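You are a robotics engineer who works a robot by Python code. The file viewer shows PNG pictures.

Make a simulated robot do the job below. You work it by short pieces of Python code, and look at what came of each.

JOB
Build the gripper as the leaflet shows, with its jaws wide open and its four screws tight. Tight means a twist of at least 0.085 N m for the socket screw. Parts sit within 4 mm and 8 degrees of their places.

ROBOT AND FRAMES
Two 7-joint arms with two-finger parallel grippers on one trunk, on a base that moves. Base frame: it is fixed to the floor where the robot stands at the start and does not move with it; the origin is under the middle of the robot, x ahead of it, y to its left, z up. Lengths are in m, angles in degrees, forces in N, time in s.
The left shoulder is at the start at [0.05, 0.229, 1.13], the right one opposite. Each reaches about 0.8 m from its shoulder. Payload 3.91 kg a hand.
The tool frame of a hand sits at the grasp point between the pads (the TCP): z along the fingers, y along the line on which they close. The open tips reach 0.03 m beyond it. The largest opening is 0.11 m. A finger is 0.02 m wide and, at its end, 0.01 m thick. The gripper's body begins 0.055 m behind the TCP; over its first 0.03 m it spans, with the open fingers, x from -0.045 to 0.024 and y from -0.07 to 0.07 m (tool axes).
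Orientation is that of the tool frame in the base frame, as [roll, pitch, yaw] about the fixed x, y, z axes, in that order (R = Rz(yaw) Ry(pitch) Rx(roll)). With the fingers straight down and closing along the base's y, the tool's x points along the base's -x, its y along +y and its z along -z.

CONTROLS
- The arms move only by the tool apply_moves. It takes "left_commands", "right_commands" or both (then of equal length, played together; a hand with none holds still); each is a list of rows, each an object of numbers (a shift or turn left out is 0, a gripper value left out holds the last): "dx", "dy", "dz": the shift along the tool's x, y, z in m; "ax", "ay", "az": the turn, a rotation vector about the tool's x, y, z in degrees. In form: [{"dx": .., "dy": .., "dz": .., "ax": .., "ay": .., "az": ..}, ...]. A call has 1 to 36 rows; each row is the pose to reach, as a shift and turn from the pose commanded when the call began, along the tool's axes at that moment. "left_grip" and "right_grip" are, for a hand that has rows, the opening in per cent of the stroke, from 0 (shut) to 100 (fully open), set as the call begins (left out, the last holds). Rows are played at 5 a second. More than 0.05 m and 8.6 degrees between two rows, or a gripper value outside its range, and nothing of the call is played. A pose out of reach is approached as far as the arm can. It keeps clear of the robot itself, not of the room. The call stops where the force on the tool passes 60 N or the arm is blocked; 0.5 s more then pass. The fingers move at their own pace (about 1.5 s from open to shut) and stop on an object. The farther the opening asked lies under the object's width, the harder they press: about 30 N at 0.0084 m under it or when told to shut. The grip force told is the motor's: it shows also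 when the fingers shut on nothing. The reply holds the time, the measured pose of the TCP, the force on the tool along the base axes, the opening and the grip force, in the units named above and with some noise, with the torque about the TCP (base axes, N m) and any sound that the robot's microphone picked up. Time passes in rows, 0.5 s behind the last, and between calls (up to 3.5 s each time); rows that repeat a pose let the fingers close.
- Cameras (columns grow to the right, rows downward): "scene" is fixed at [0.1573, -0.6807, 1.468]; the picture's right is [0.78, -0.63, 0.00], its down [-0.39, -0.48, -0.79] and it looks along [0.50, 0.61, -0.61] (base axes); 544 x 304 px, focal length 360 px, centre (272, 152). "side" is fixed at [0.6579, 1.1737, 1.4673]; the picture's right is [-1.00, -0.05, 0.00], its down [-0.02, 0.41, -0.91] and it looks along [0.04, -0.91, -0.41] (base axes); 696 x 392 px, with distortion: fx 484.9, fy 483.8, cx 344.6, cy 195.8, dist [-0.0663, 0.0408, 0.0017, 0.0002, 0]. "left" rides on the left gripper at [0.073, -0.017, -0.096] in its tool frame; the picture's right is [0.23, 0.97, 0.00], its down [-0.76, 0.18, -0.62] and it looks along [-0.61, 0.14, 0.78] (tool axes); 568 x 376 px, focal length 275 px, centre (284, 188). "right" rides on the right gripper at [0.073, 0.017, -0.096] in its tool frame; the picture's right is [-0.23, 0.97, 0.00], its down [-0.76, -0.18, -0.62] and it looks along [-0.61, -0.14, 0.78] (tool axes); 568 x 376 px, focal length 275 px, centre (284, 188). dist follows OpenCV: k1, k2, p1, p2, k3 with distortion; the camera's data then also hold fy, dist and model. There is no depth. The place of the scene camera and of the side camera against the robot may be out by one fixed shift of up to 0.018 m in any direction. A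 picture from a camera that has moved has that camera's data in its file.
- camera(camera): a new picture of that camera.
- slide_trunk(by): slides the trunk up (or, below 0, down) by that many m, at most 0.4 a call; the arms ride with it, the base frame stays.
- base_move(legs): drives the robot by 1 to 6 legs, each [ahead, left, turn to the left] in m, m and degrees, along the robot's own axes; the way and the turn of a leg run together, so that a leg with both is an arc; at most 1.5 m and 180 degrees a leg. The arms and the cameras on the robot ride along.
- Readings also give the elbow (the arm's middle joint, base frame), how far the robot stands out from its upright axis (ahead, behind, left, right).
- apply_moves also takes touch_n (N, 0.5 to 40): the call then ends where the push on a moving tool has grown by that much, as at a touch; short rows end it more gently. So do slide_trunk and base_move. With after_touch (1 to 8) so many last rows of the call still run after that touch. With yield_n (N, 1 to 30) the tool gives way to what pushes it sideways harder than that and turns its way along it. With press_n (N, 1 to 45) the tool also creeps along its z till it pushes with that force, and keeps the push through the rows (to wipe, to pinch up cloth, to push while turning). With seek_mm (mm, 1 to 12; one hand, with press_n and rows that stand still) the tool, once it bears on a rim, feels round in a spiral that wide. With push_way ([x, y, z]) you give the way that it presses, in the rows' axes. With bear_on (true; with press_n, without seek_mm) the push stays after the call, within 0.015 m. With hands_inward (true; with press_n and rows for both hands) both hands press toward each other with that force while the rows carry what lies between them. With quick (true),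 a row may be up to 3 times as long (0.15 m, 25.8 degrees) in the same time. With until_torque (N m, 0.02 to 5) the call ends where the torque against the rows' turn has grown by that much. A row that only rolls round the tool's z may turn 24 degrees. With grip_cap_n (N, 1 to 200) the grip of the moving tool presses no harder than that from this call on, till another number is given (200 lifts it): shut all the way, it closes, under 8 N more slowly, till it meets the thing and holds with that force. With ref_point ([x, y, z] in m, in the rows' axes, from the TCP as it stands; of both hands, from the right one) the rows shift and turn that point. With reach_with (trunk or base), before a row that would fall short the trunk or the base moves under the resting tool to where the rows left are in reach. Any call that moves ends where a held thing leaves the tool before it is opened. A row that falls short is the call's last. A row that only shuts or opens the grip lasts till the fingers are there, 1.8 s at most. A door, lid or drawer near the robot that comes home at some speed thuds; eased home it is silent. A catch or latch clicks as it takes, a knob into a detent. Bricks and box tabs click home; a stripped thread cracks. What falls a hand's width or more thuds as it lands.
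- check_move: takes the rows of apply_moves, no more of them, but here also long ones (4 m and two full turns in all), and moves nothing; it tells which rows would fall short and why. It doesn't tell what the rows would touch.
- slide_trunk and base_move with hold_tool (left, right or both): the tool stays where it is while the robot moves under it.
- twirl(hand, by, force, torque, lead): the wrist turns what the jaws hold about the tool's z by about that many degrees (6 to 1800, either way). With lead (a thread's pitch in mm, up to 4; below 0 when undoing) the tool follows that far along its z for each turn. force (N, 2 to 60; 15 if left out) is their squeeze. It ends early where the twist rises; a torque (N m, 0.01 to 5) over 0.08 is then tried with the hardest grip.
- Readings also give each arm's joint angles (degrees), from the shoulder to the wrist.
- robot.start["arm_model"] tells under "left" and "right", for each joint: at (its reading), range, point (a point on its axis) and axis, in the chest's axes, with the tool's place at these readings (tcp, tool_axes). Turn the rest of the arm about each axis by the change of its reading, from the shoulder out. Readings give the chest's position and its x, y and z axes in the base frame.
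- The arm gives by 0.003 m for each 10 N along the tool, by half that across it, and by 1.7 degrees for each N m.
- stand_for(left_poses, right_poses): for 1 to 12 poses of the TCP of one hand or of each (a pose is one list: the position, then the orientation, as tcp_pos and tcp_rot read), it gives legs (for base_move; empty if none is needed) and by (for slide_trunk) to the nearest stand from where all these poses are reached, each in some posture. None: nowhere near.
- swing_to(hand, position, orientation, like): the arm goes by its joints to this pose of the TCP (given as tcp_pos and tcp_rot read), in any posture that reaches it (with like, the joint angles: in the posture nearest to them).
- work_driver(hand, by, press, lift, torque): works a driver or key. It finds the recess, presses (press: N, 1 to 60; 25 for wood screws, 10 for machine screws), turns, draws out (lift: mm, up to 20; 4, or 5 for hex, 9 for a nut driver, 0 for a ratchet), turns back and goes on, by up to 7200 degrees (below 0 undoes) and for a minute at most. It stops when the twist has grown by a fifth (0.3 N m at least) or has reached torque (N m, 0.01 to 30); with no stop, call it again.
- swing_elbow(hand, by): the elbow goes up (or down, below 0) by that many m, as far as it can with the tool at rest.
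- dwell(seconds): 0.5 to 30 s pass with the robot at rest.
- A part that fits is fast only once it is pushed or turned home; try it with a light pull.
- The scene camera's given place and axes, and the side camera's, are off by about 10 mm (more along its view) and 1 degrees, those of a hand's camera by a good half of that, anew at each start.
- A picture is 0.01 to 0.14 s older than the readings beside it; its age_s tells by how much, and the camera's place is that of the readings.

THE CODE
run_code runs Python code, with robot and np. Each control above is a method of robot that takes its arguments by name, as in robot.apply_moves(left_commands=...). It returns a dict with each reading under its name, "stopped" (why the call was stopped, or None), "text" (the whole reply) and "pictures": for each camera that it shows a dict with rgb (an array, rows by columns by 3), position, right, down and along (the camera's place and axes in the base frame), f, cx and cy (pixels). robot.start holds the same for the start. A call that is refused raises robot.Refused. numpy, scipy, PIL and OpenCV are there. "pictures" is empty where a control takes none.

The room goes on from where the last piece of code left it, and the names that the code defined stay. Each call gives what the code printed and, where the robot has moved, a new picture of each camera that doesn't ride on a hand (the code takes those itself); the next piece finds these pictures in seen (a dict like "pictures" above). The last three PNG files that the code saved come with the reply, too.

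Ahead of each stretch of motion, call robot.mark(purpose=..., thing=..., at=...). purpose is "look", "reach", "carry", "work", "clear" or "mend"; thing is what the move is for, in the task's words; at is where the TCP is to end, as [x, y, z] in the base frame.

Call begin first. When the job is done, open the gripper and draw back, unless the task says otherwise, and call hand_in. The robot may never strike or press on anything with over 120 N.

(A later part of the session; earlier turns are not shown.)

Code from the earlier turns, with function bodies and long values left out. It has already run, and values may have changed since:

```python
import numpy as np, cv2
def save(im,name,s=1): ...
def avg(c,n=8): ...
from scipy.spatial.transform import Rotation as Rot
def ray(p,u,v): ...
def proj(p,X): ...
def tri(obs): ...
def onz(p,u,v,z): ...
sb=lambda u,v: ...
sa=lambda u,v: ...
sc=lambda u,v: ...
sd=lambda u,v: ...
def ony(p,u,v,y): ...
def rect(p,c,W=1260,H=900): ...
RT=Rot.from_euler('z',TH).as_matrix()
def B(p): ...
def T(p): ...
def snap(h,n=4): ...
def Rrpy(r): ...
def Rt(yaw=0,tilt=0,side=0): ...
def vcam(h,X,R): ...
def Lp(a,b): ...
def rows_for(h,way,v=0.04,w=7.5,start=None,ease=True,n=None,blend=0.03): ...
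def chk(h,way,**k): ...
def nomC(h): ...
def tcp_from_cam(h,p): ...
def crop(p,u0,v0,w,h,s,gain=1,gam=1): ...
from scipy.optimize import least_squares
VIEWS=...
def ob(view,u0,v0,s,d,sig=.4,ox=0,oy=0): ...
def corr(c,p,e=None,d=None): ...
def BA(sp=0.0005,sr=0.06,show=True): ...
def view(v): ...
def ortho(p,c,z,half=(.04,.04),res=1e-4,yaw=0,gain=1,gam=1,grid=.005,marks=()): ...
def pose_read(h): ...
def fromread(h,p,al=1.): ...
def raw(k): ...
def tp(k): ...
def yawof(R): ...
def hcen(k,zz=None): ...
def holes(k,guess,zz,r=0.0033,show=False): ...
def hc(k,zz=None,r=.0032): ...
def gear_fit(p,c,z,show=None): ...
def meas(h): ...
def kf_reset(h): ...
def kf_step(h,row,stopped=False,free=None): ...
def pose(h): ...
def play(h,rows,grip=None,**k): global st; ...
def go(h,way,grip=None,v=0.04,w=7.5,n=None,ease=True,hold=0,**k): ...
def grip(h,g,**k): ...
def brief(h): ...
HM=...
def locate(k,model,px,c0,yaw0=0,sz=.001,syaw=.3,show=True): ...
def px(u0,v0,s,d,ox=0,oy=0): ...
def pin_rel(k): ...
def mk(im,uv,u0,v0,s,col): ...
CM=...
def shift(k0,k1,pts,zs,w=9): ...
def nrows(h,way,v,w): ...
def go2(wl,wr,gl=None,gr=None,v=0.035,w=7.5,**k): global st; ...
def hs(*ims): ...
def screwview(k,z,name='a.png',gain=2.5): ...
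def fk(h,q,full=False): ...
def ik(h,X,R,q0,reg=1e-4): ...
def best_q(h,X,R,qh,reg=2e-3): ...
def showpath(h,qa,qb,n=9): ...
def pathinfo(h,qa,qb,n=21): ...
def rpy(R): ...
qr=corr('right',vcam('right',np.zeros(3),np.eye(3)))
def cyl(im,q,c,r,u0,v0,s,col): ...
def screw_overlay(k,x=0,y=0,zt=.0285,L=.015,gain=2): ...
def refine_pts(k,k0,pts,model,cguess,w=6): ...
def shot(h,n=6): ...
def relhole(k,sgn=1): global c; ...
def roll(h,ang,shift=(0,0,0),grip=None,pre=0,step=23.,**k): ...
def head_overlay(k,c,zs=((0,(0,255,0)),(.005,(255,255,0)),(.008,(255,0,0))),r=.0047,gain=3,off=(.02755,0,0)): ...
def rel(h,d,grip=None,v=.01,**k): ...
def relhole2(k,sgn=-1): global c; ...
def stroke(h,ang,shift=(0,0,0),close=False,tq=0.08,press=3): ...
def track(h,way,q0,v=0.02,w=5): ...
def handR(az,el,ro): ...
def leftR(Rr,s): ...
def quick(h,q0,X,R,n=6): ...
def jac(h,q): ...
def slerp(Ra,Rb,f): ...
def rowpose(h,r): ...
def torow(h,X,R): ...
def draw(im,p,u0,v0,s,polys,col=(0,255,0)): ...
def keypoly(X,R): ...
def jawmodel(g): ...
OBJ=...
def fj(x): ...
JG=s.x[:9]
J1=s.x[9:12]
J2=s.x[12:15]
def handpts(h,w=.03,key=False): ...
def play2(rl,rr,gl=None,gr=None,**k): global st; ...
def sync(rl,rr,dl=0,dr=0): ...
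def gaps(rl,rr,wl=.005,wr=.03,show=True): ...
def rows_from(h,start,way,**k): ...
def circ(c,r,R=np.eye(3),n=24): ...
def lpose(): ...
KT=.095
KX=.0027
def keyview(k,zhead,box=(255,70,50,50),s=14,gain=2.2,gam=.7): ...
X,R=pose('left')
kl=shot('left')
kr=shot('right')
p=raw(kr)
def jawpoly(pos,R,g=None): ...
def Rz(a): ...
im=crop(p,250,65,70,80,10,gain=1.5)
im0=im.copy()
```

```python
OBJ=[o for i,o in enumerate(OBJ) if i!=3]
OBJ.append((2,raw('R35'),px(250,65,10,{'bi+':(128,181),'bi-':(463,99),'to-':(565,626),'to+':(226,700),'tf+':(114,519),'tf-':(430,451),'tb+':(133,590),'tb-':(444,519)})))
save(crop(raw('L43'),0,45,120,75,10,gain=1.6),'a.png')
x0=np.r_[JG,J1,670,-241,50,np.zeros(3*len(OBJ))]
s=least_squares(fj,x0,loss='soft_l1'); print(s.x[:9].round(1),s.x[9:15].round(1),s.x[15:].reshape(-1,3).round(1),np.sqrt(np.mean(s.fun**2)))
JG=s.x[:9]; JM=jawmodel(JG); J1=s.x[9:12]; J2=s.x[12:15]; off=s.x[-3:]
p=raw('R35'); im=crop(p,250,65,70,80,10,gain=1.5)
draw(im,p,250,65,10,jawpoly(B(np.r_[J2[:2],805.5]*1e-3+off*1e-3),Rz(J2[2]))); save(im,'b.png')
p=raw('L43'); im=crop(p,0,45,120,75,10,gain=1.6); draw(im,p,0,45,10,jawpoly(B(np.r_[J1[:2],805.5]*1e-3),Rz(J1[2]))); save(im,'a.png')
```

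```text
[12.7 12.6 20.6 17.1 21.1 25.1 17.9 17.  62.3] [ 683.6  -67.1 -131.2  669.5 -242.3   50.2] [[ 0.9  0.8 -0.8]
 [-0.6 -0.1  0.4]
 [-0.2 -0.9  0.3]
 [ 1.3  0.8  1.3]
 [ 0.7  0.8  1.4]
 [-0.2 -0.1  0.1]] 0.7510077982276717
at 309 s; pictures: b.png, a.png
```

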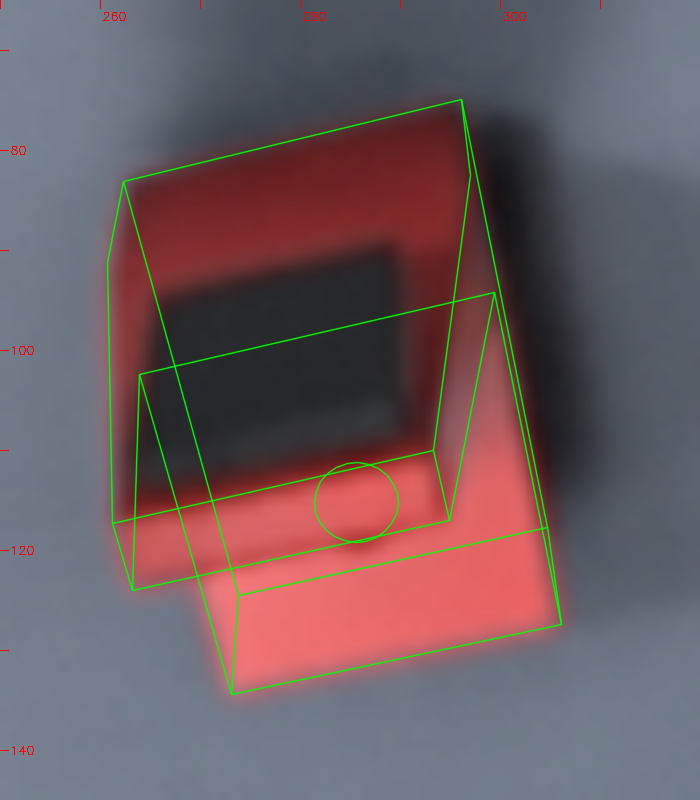

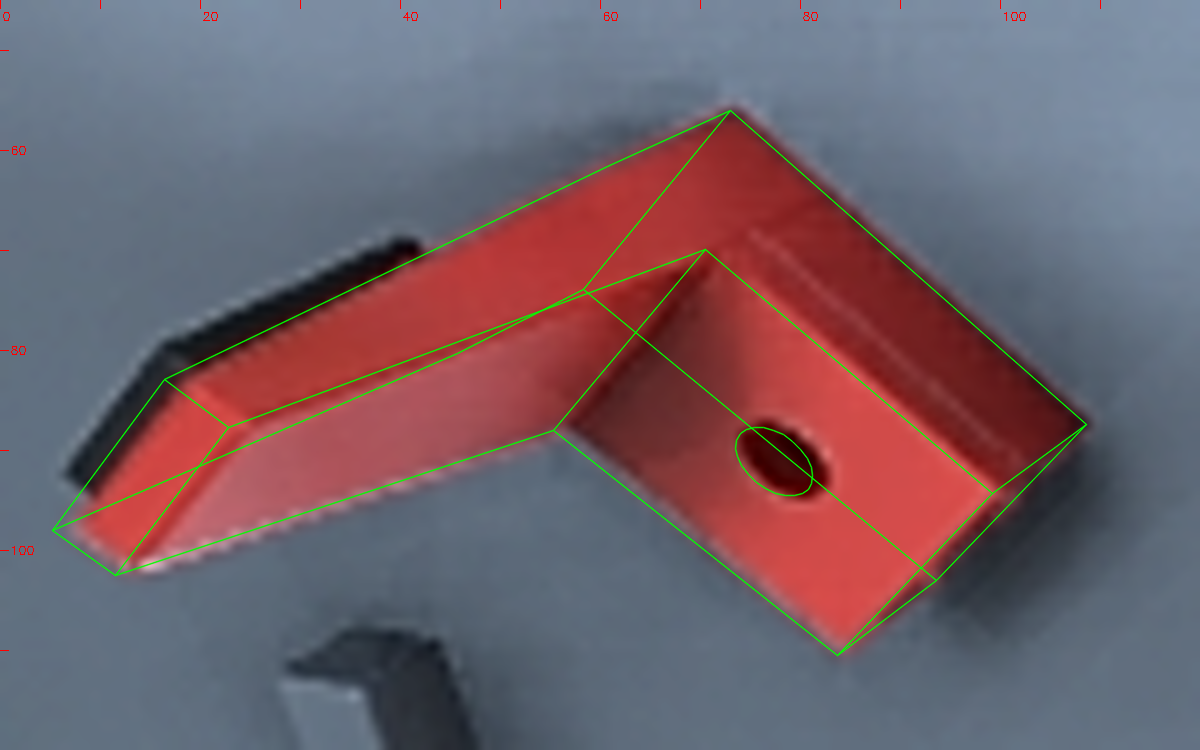

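```python
X,R=pose('left'); Xa=X-R[:,2]*.012
LW=B([.64,.36,1.03])
rl=[torow('left',X-R[:,2]*.005,R),torow('left',Xa,R)]+rows_from('left',(Xa,R),[(B([.688,.115,1.01]),Rt(42)),(B([.66,.27,1.03]),Rt(110)),(LW,Rt(180))],v=.03,w=8)
g2=B([.6693,-.2424,.8428]); Rg2=Rt(-129.8)
rr=rows_for('right',[(g2+[0,0,.04],Rg2),(g2,Rg2)],v=.012)
rl,rr=sync(rl,rr,dr=len(rl)-len(rr)); gaps(rl,rr,wr=.046,show=False)
robot.mark(purpose='reach',thing='far red jaw',at=list(map(float,g2)))
play2(rl,rr)
kr=shot('right'); p=raw(kr); save(VIEWS[kr][1]['rgb'],'a.png',2)
im=crop(p,230,90,110,160,5,gain=1.5); im0=im.copy()
Xm=meas('right')[0]
draw(im,p,230,90,5,jawpoly(np.r_[Xm[:2],.8055],Rz(50.2))); save(np.hstack([im0,im]),'b.png')
```

```text
[0.19  0.19  0.194 0.203 0.215 0.225 0.237 0.253 0.271 0.292 0.315 0.332 0.349 0.363 0.381 0.403 0.422 0.432 0.441 0.452 0.465 0.472]
every row is in reach
left t 314.2 T [0.6409 0.3608 1.0298] meas [0.6412 0.361  1.0297] rpy [  0.04  -0.06 179.97] F [-0.3 -0.6 -1.3] M [-0.01 -0.   -0.04] w 0.0046 g 30.3 j7 48.7
right t 314.2 T [ 0.6687 -0.2428  0.8432] meas [ 0.6679 -0.2433  0.8437] rpy [  -0.02    0.03 -129.78] F [-0.1 -0.3  0. ] M [-0.01 -0.   -0.01] w 0.0465 g 0.1 j7 -15.7
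view R36
at 314 s; pictures: scene, side, a.png, b.png
```

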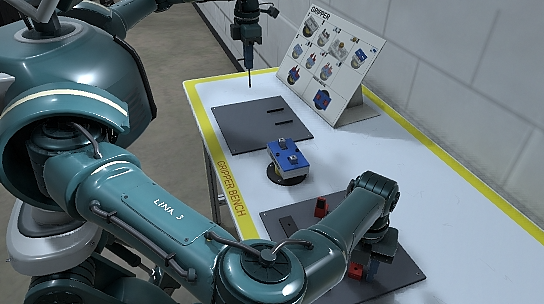

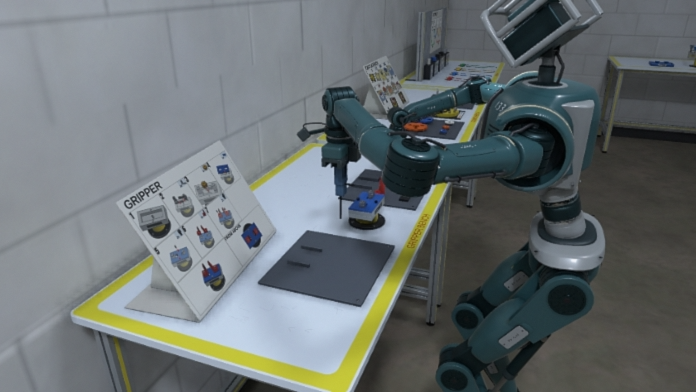

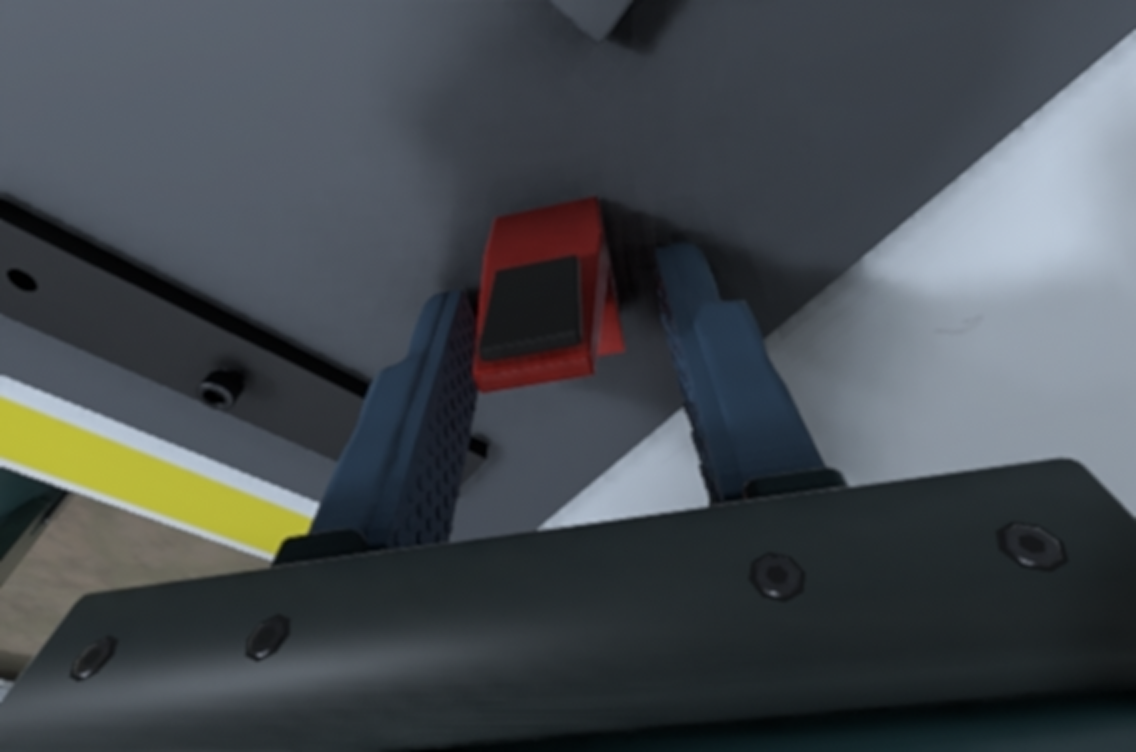

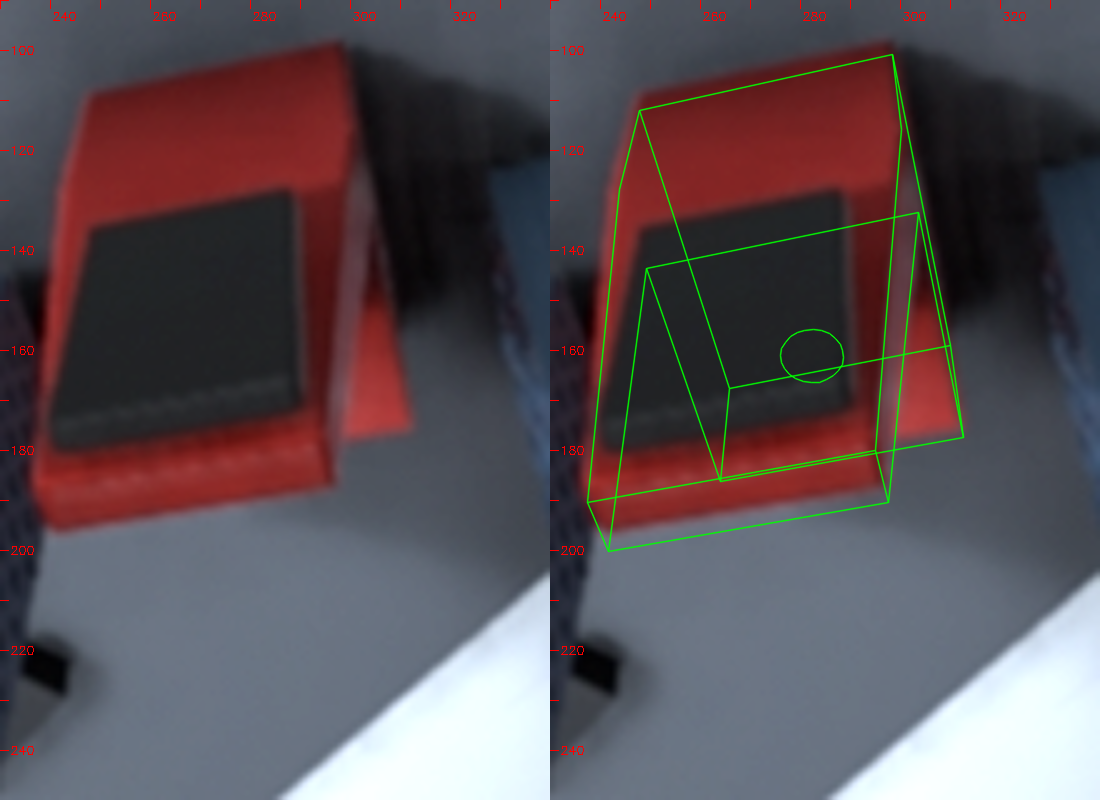

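```python
grip('right',0)
kr=shot('right'); p=raw(kr); save(crop(p,225,88,100,120,8,gain=1.6),'a.png')
print(T(meas('right')[0]))
```

```text
right t 314.9 T [ 0.6687 -0.2428  0.8432] meas [ 0.6692 -0.2426  0.8435] rpy [  -0.02    0.03 -129.78] F [-0.4 -0.8  0.3] M [-0.01 -0.03  0.  ] w 0.0245 g 30.1 j7 -15.9
view R37
[ 0.6692 -0.2426  0.8435]
at 315 s; pictures: scene, side, a.png
```

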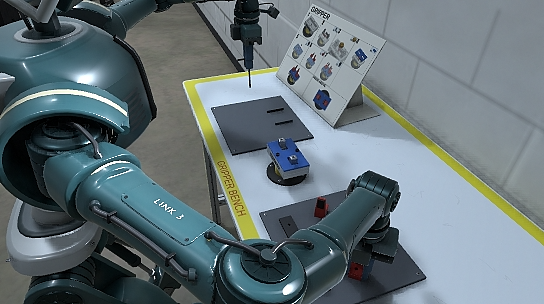

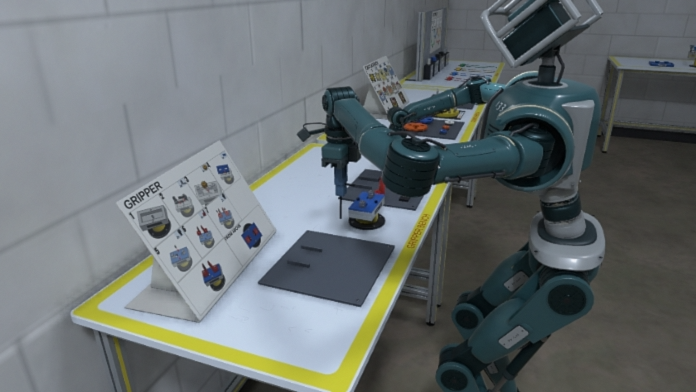

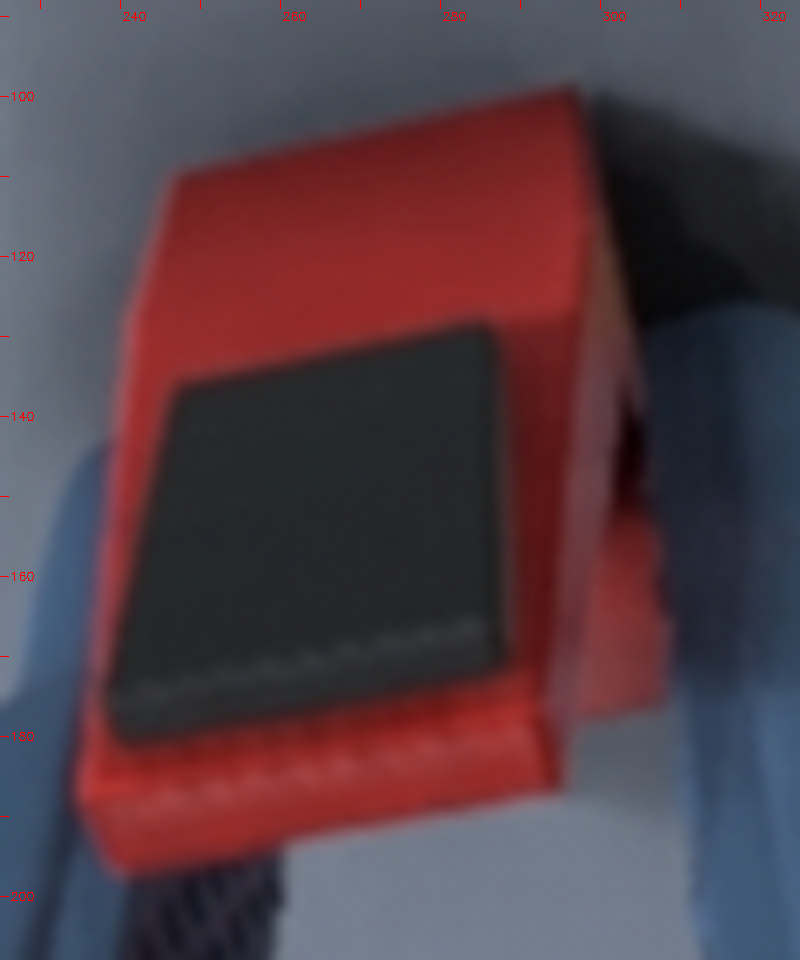

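```python
JN=np.array([12.5,12.5,20.5,16.7,20.6,25,18,17,62.]); JMN=jawmodel(JN)
def inhand(d,sx,z0,show=True,sz=.0008):
    "sx=+1: pad toward the camera. returns socket-mouth centre in tool frame and pitch"
    Rj=np.diag([sx,-sx,-1.]); M=np.array([JMN[n] for n in d])*1e-3; U=np.array(list(d.values()))
    def f(x):
        R=Rot.from_euler('y',x[3],degrees=True).as_matrix()@Rj
        return np.r_[((proj(qr,M@R.T+x[:3])-U)/.5).ravel(),(x[2]-z0)/sz,x[3]/.4,x[1]/.0005]
    s=least_squares(f,[0,0,z0,0],x_scale=[1e-3]*3+[1])
    print(s.x.round(4),dict(zip(d,(s.fun[:-3].reshape(-1,2)*.5).round(1).tolist())))
    return s.x
d=px(225,88,8,{'bi+':(174,173),'bi-':(577,82),'tf+':(74,792),'tf-':(541,706),'tb+':(117,880),'tb-':(565,792)})
h2=inhand(d,1,.038)
im=crop(p,225,88,100,120,8,gain=1.6)
draw(im,qr,225,88,8,jawpoly(h2[:3],Rot.from_euler('y',h2[3],degrees=True).as_matrix()@np.diag([1,-1,-1.]),JN)); save(im,'a.png')
print(HM); print(CM)
```

```text
[ 0.0013 -0.0004  0.0377 -0.2403] {'bi+': [-0.6, 0.0], 'bi-': [-0.1, 0.0], 'tf+': [0.6, 0.4], 'tf-': [0.4, 0.5], 'tb+': [-0.6, -0.9], 'tb-': [0.1, -0.1]}
{'hf': (27.55, 0, 0), 'hn': (-27.55, 0, 0), 'pfr': (20.3, -50.7, 0), 'pnr': (-20.3, -50.7, 0), 'pfl': (20.3, 50.7, 0), 'pnl': (-20.3, 50.7, 0), 'ofr': (34.9, -62.2, 0), 'onr': (-34.9, -62.2, 0), 'ofl': (34.9, 62.2, 0), 'onl': (-34.9, 62.2, 0), 'pin': (0, 0, -1), 'pL': (0, 40.4, 21.9), 'pR': (0, -40.4, 21.9)}
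{'chf': (27.55, 0, 0), 'chn': (-27.55, 0, 0), 'cnr': (-35, -62.2, 0), 'cfr': (35, -62.2, 0), 'cfl': (35, 62.2, 0), 'cnl': (-35, 62.2, 0), 's1nl': (-8.7, -16, 0), 's1fl': (8.7, -16, 0), 's1nr': (-8.7, -49, 0), 's1fr': (8.7, -49, 0), 's2fr': (8.7, 16, 0), 's2nr': (-8.7, 16, 0), 's2nl': (-8.7, 49, 0), 's2fl': (8.7, 49, 0)}
at 315 s; pictures: a.png
```

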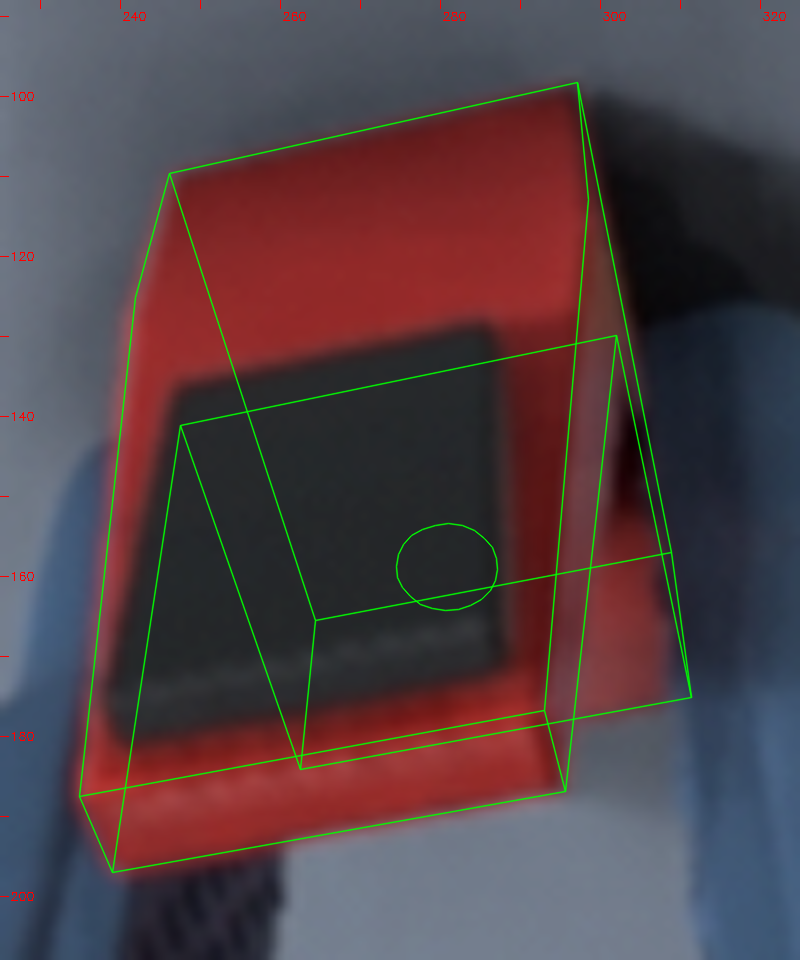

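```python
pR=np.array([.6625,.0621,.881]); Rp=Rt(-90)
hov=B(pR+[0,0,.007])-Rp@h2[:3]
X,R=pose('right')
way=[(X+[0,0,.045],R),(B([.668,-.17,.94]),Rt(-115)),(B([.664,.0,.945]),Rt(-94)),(hov+[0,0,.008]+B([0,-.006,0]),Rp),(hov,Rp)]
r=chk('right',way,v=.03)
robot.mark(purpose='carry',thing='far red jaw onto the right-hand post',at=list(map(float,hov-[0,0,.02])))
go('right',way,v=.03)
kr=shot('right'); save(VIEWS[kr][1]['rgb'],'a.png',2)
```

```text
every row is in reach
right t 318.1 T [0.6647 0.061  0.9255] meas [0.6659 0.0612 0.9253] rpy [  0.03   0.12 -90.05] F [-0.1 -0.4 -0.2] M [-0.   -0.03 -0.01] w 0.0244 g 30.2 j7 -19.7
view R38
at 318 s; pictures: scene, side, a.png
```

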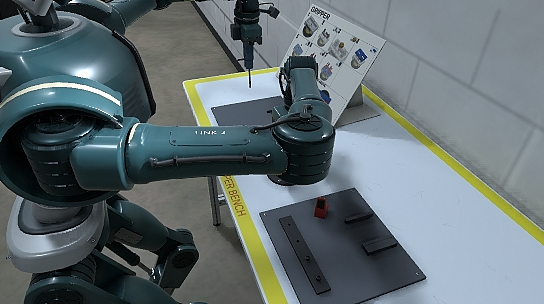

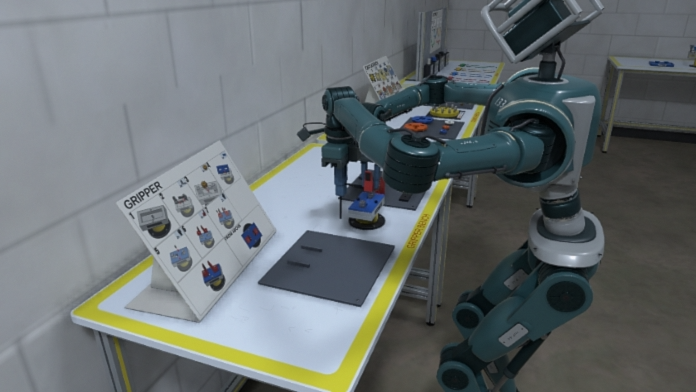

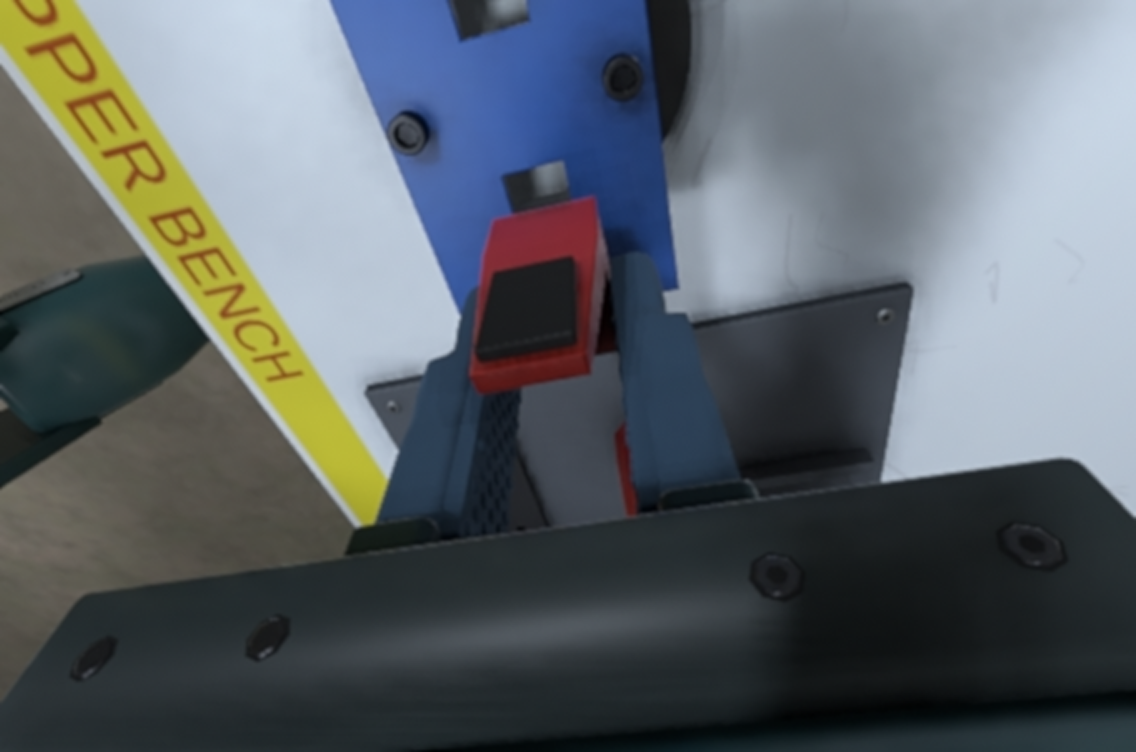

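```python
c0=(.6625,.1025)
A=[ortho(raw(k),c0,.8637,half=(.042,.068),res=1.2e-4,gain=1.7,gam=.8) for k in('R38','L45')]
save(A[0],'a.png'); save(A[1],'b.png')
save(ortho(raw('L45'),c0,.881,half=(.042,.068),res=1.2e-4,gain=1.2,gam=.9),'c.png')
print(A[0].shape)
```

```text
(700, 1133, 3)
at 318 s; pictures: a.png, b.png, c.png
```

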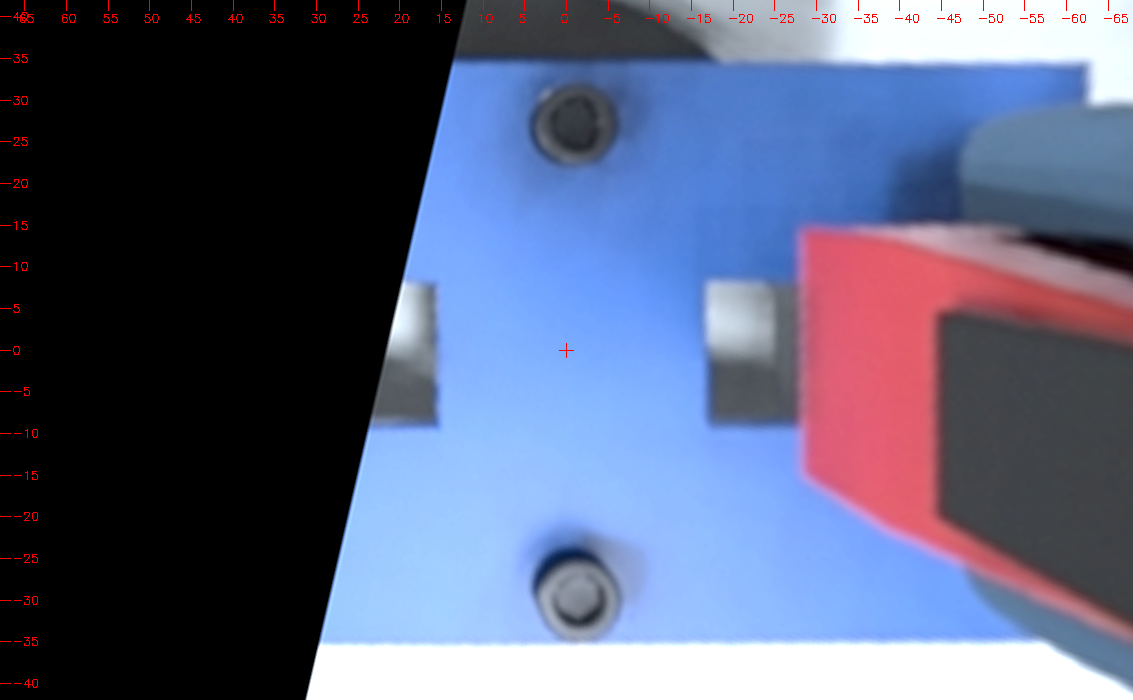

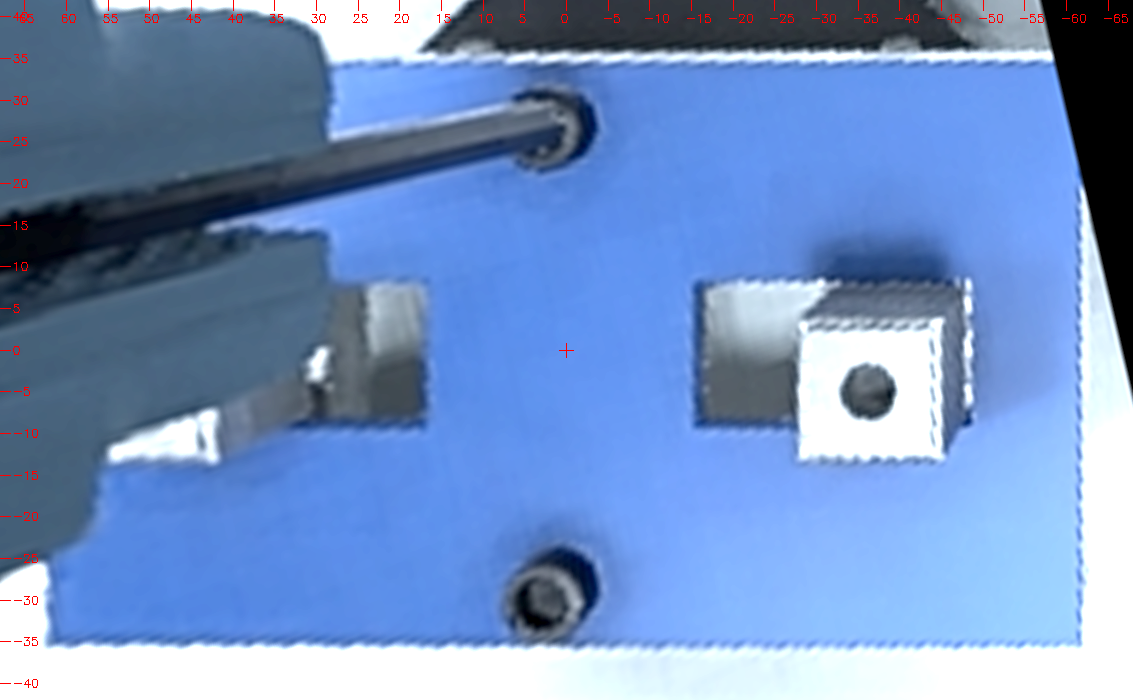

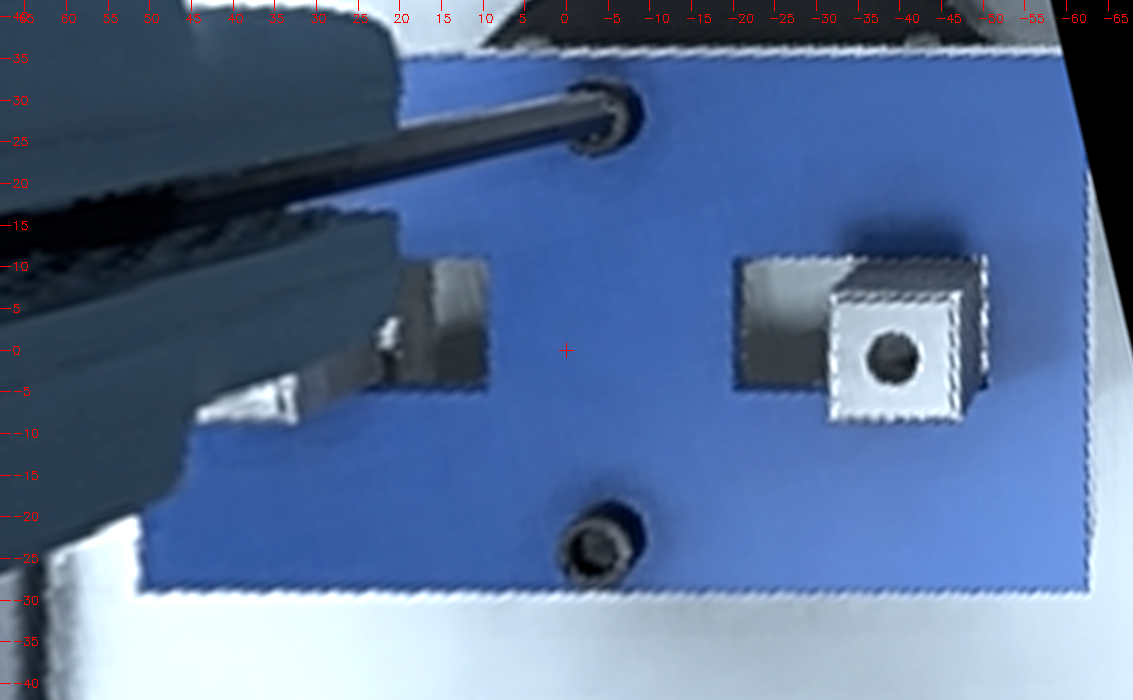

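```python
def rpose():
    Xm=meas('right')[0]; Xk,Rk=pose('right'); return Xm+.25*(Xk-Xm),Rk
X,R=pose('right')
go('right',[(X+B([-.003,-.0002,-.004]),Rt(-90))],v=.003)
kr=shot('right'); save(ortho(raw(kr),c0,.8637,half=(.042,.068),res=1.2e-4,gain=1.7,gam=.8),'a.png')
X,R=rpose(); print('socket',T(X+R@h2[:3]))
```

```text
right t 319.1 T [0.6617 0.0603 0.9215] meas [0.6617 0.0593 0.9215] rpy [ -0.04  -0.04 -90.08] F [-0.3  0.3  0.1] M [-0.01 -0.03 -0.01] w 0.0244 g 29.9 j7 -19.0
view R39
socket [0.6613 0.0609 0.8838]
at 319 s; pictures: scene, side, a.png
```

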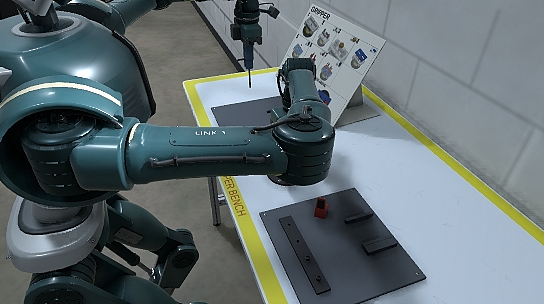

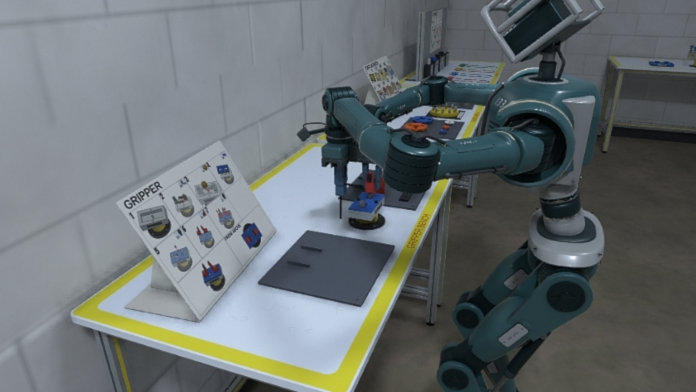

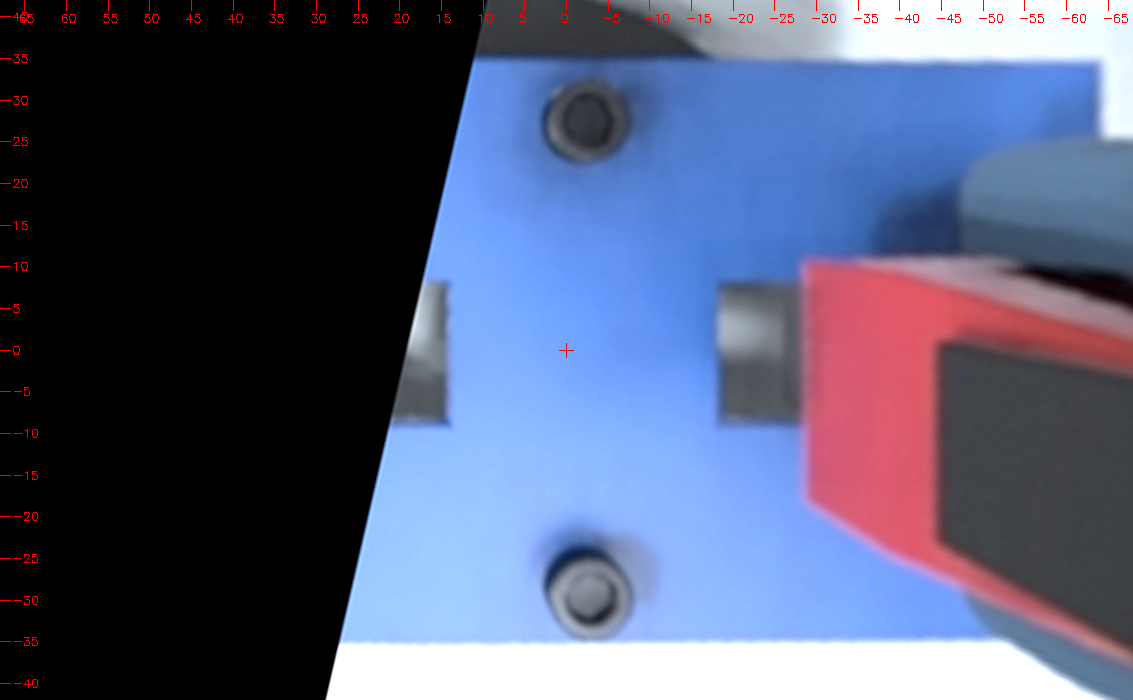

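```python
X,R=pose('right')
go('right',[(X+B([.0005,-.0001,-.002]),R),(X+B([.0005,-.0001,-.019]),R)],v=.002,touch_n=4)
X,R=rpose(); print('socket',T(X+R@h2[:3]))
kr=shot('right'); save(VIEWS[kr][1]['rgb'],'a.png',2)
```

```text
right t 320.7 T [0.6619 0.0602 0.9183] meas [0.6613 0.0603 0.9183] rpy [ -0.05  -0.07 -90.12] F [-0.4  0.5  1.6] M [ 0.01  0.04 -0.02] w 0.0244 g 29.8 j7 -19.2
   ["stopped in row 6 (right hand): the force on the tool changed by as much as was asked; the commanded pose now lies on the row's line, as far along as the tool got"]
socket [0.661  0.0615 0.8806]
view R40
at 321 s; pictures: scene, side, a.png
```

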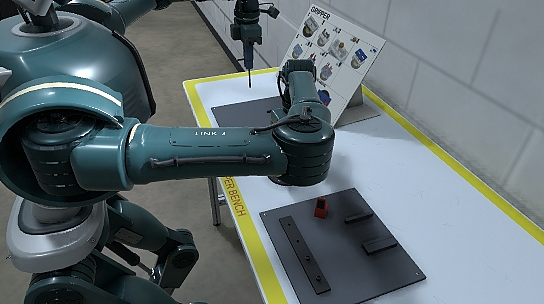

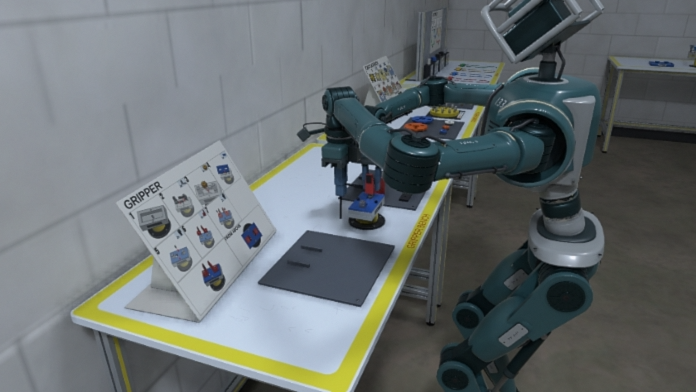

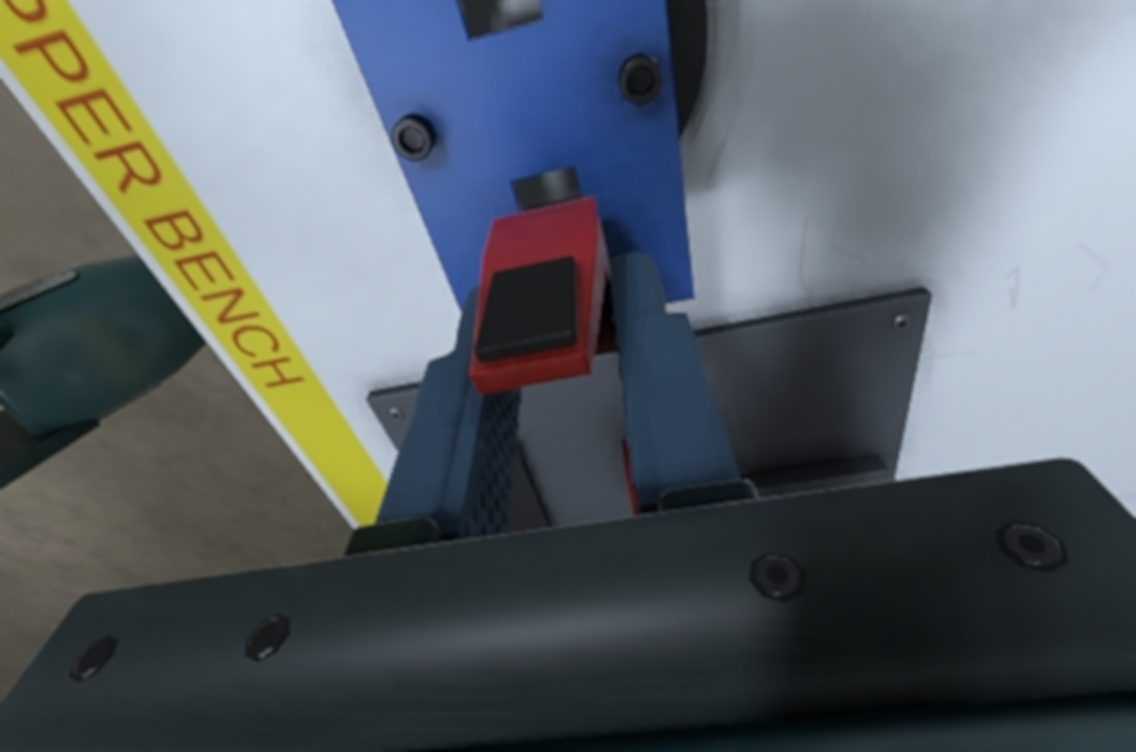

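```python
def edgepos(im,axis,lo,hi,a,b,sign,ch):
    "sub-pixel edge between a..b along axis, averaged over lo..hi of the other axis"
    g=ch(im.astype(float)); pr=g[a:b,lo:hi].mean(1) if axis==0 else g[lo:hi,a:b].mean(0)
    d=np.gradient(pr)*sign; d=np.clip(d-.3*d.max(),0,None); return a+.5+(d*np.arange(len(d))).sum()/d.sum()
def covercen(k,side='R'):
    im=ortho(raw(k),c0,.8637,half=(.042,.068),res=1.2e-4,gain=1,grid=0); H,W=im.shape[:2]
    blue=lambda I:I[...,2]-I[...,0]; red=lambda I:I[...,0]
    U=lambda y:(H/2-y)*.12; V=lambda x:(W/2-x)*.12
    o={}
    o['far']=[U(edgepos(im,0,a,a+100,30,90,1,blue)) for a in(780,950)]
    o['near']=[U(edgepos(im,0,a,a+100,615,670,-1,blue)) for a in(400,800)]
    o['s1']=V(edgepos(im,1,300,410,680,750,-1,blue)); o['s2']=V(edgepos(im,1,330,410,415,480,1,blue))
    o['s1f']=U(edgepos(im,0,735,770,255,305,-1,blue)); o['s1n']=U(edgepos(im,0,735,770,400,455,1,blue))
    print({a:np.round(b,2) for a,b in o.items()})
    return np.array(c0)+np.array([(np.mean(o['far'])+np.mean(o['near'])+o['s1f']+o['s1n'])/4,(o['s1']+o['s2'])/2])*1e-3
for k in('R38','R39','R40'): print(k,covercen(k))
cc=covercen('R40'); X,R=rpose(); print('socket-cover',(T(X+R@h2[:3])[:2]-cc)*1e3)
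save(ortho(raw('R40'),c0,.8637,half=(.042,.068),res=1.2e-4,gain=1.7,gam=.8),'a.png')
# post against the cover, from four left views
for k in('L42','L43','L45','L47'):
    save(ortho(raw(k),c0,.8637,half=(.042,.068),res=1.2e-4,gain=1.7,gam=.8),'t.png')
A=[np.vstack([ortho(raw(k),c0,z,half=(.014,.06),res=1.2e-4,gain=1.3,gam=.8) for z in(.8637,.8806)]) for k in('L42','L47')]
save(np.vstack(A),'b.png')
```

```text
{'far': array([34.28, 34.23]), 'near': array([-35.4 , -35.14]), 's1': np.float64(-16.89), 's2': np.float64(15.48), 's1f': np.float64(8.2), 's1n': np.float64(-8.88)}
R38 [0.6621 0.1018]
{'far': array([34.54, 34.45]), 'near': array([-35.29, -35.  ]), 's1': np.float64(-18.26), 's2': np.float64(14.09), 's1f': np.float64(8.14), 's1n': np.float64(-8.75)}
R39 [0.6622 0.1004]
{'far': array([33.59, 33.49]), 'near': array([-36.48, -36.21]), 's1': np.float64(-17.9), 's2': np.float64(14.64), 's1f': np.float64(7.09), 's1n': np.float64(-9.83)}
R40 [0.6611 0.1009]
{'far': array([33.59, 33.49]), 'near': array([-36.48, -36.21]), 's1': np.float64(-17.9), 's2': np.float64(14.64), 's1f': np.float64(7.09), 's1n': np.float64(-9.83)}
socket-cover [ -0.1308 -39.3339]
at 321 s; pictures: a.png, t.png, b.png
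```

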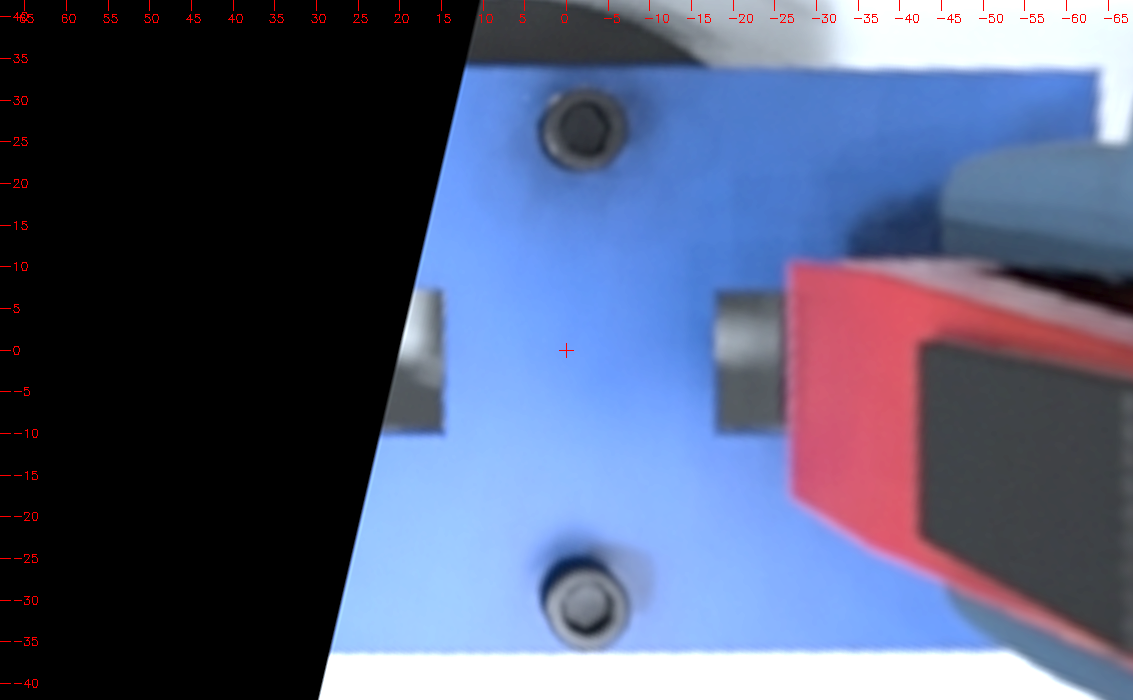

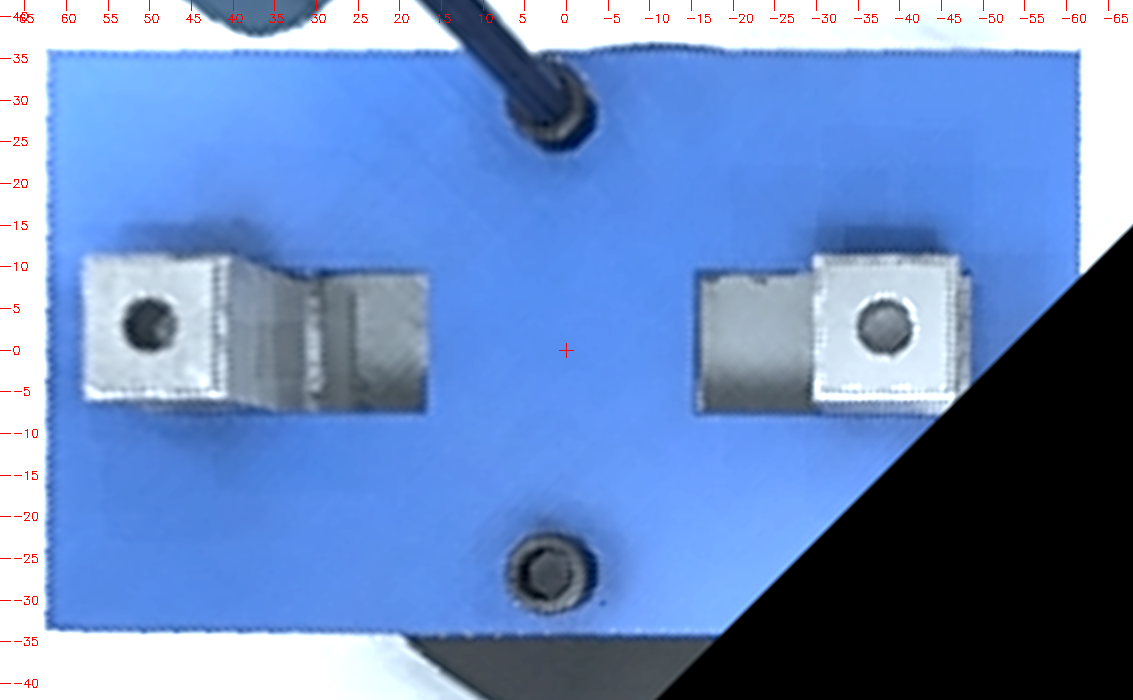

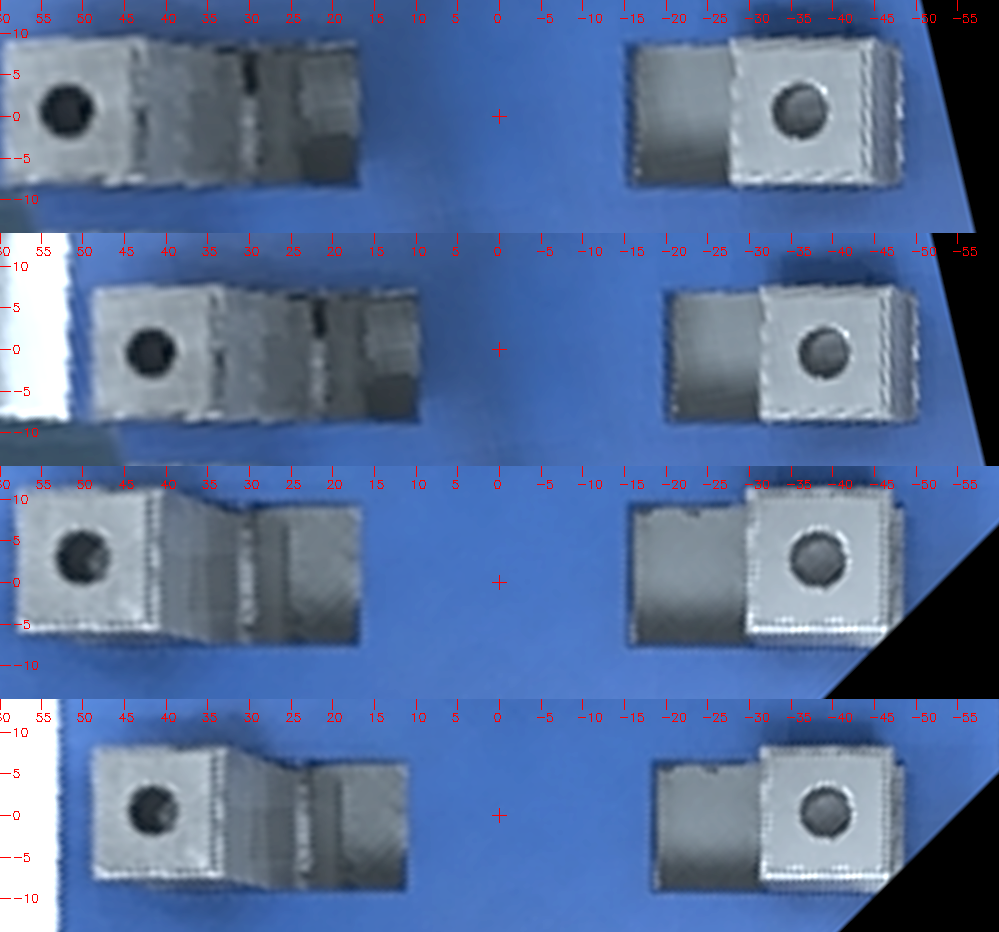

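```python
X,R=pose('right'); d=R.T@B([-.0004,-.0009,0])
rows=[dict(dx=float(d[0]*f),dy=float(d[1]*f)) for f in(.25,.5,.75,1,1,1,1,1,1,1)]
robot.mark(purpose='work',thing='far red jaw (push it home on the post)',at=list(map(float,X-[0,0,.013])))
play('right',rows,press_n=4); kf_reset('right')
X,R=rpose(); print('socket',T(X+R@h2[:3]))
kr=shot('right'); save(VIEWS[kr][1]['rgb'],'a.png',2)
```

```text
right t 323.1 T [0.662  0.0602 0.9117] meas [0.662  0.0602 0.9116] rpy [ -0.08  -0.11 -90.17] F [-1.3  0.4 -0.3] M [ 0.03 -0.01  0.03] w 0.0244 g 30.4 j7 -19.2
socket [0.6615 0.0615 0.8739]
view R41
at 323 s; pictures: scene, side, a.png
```

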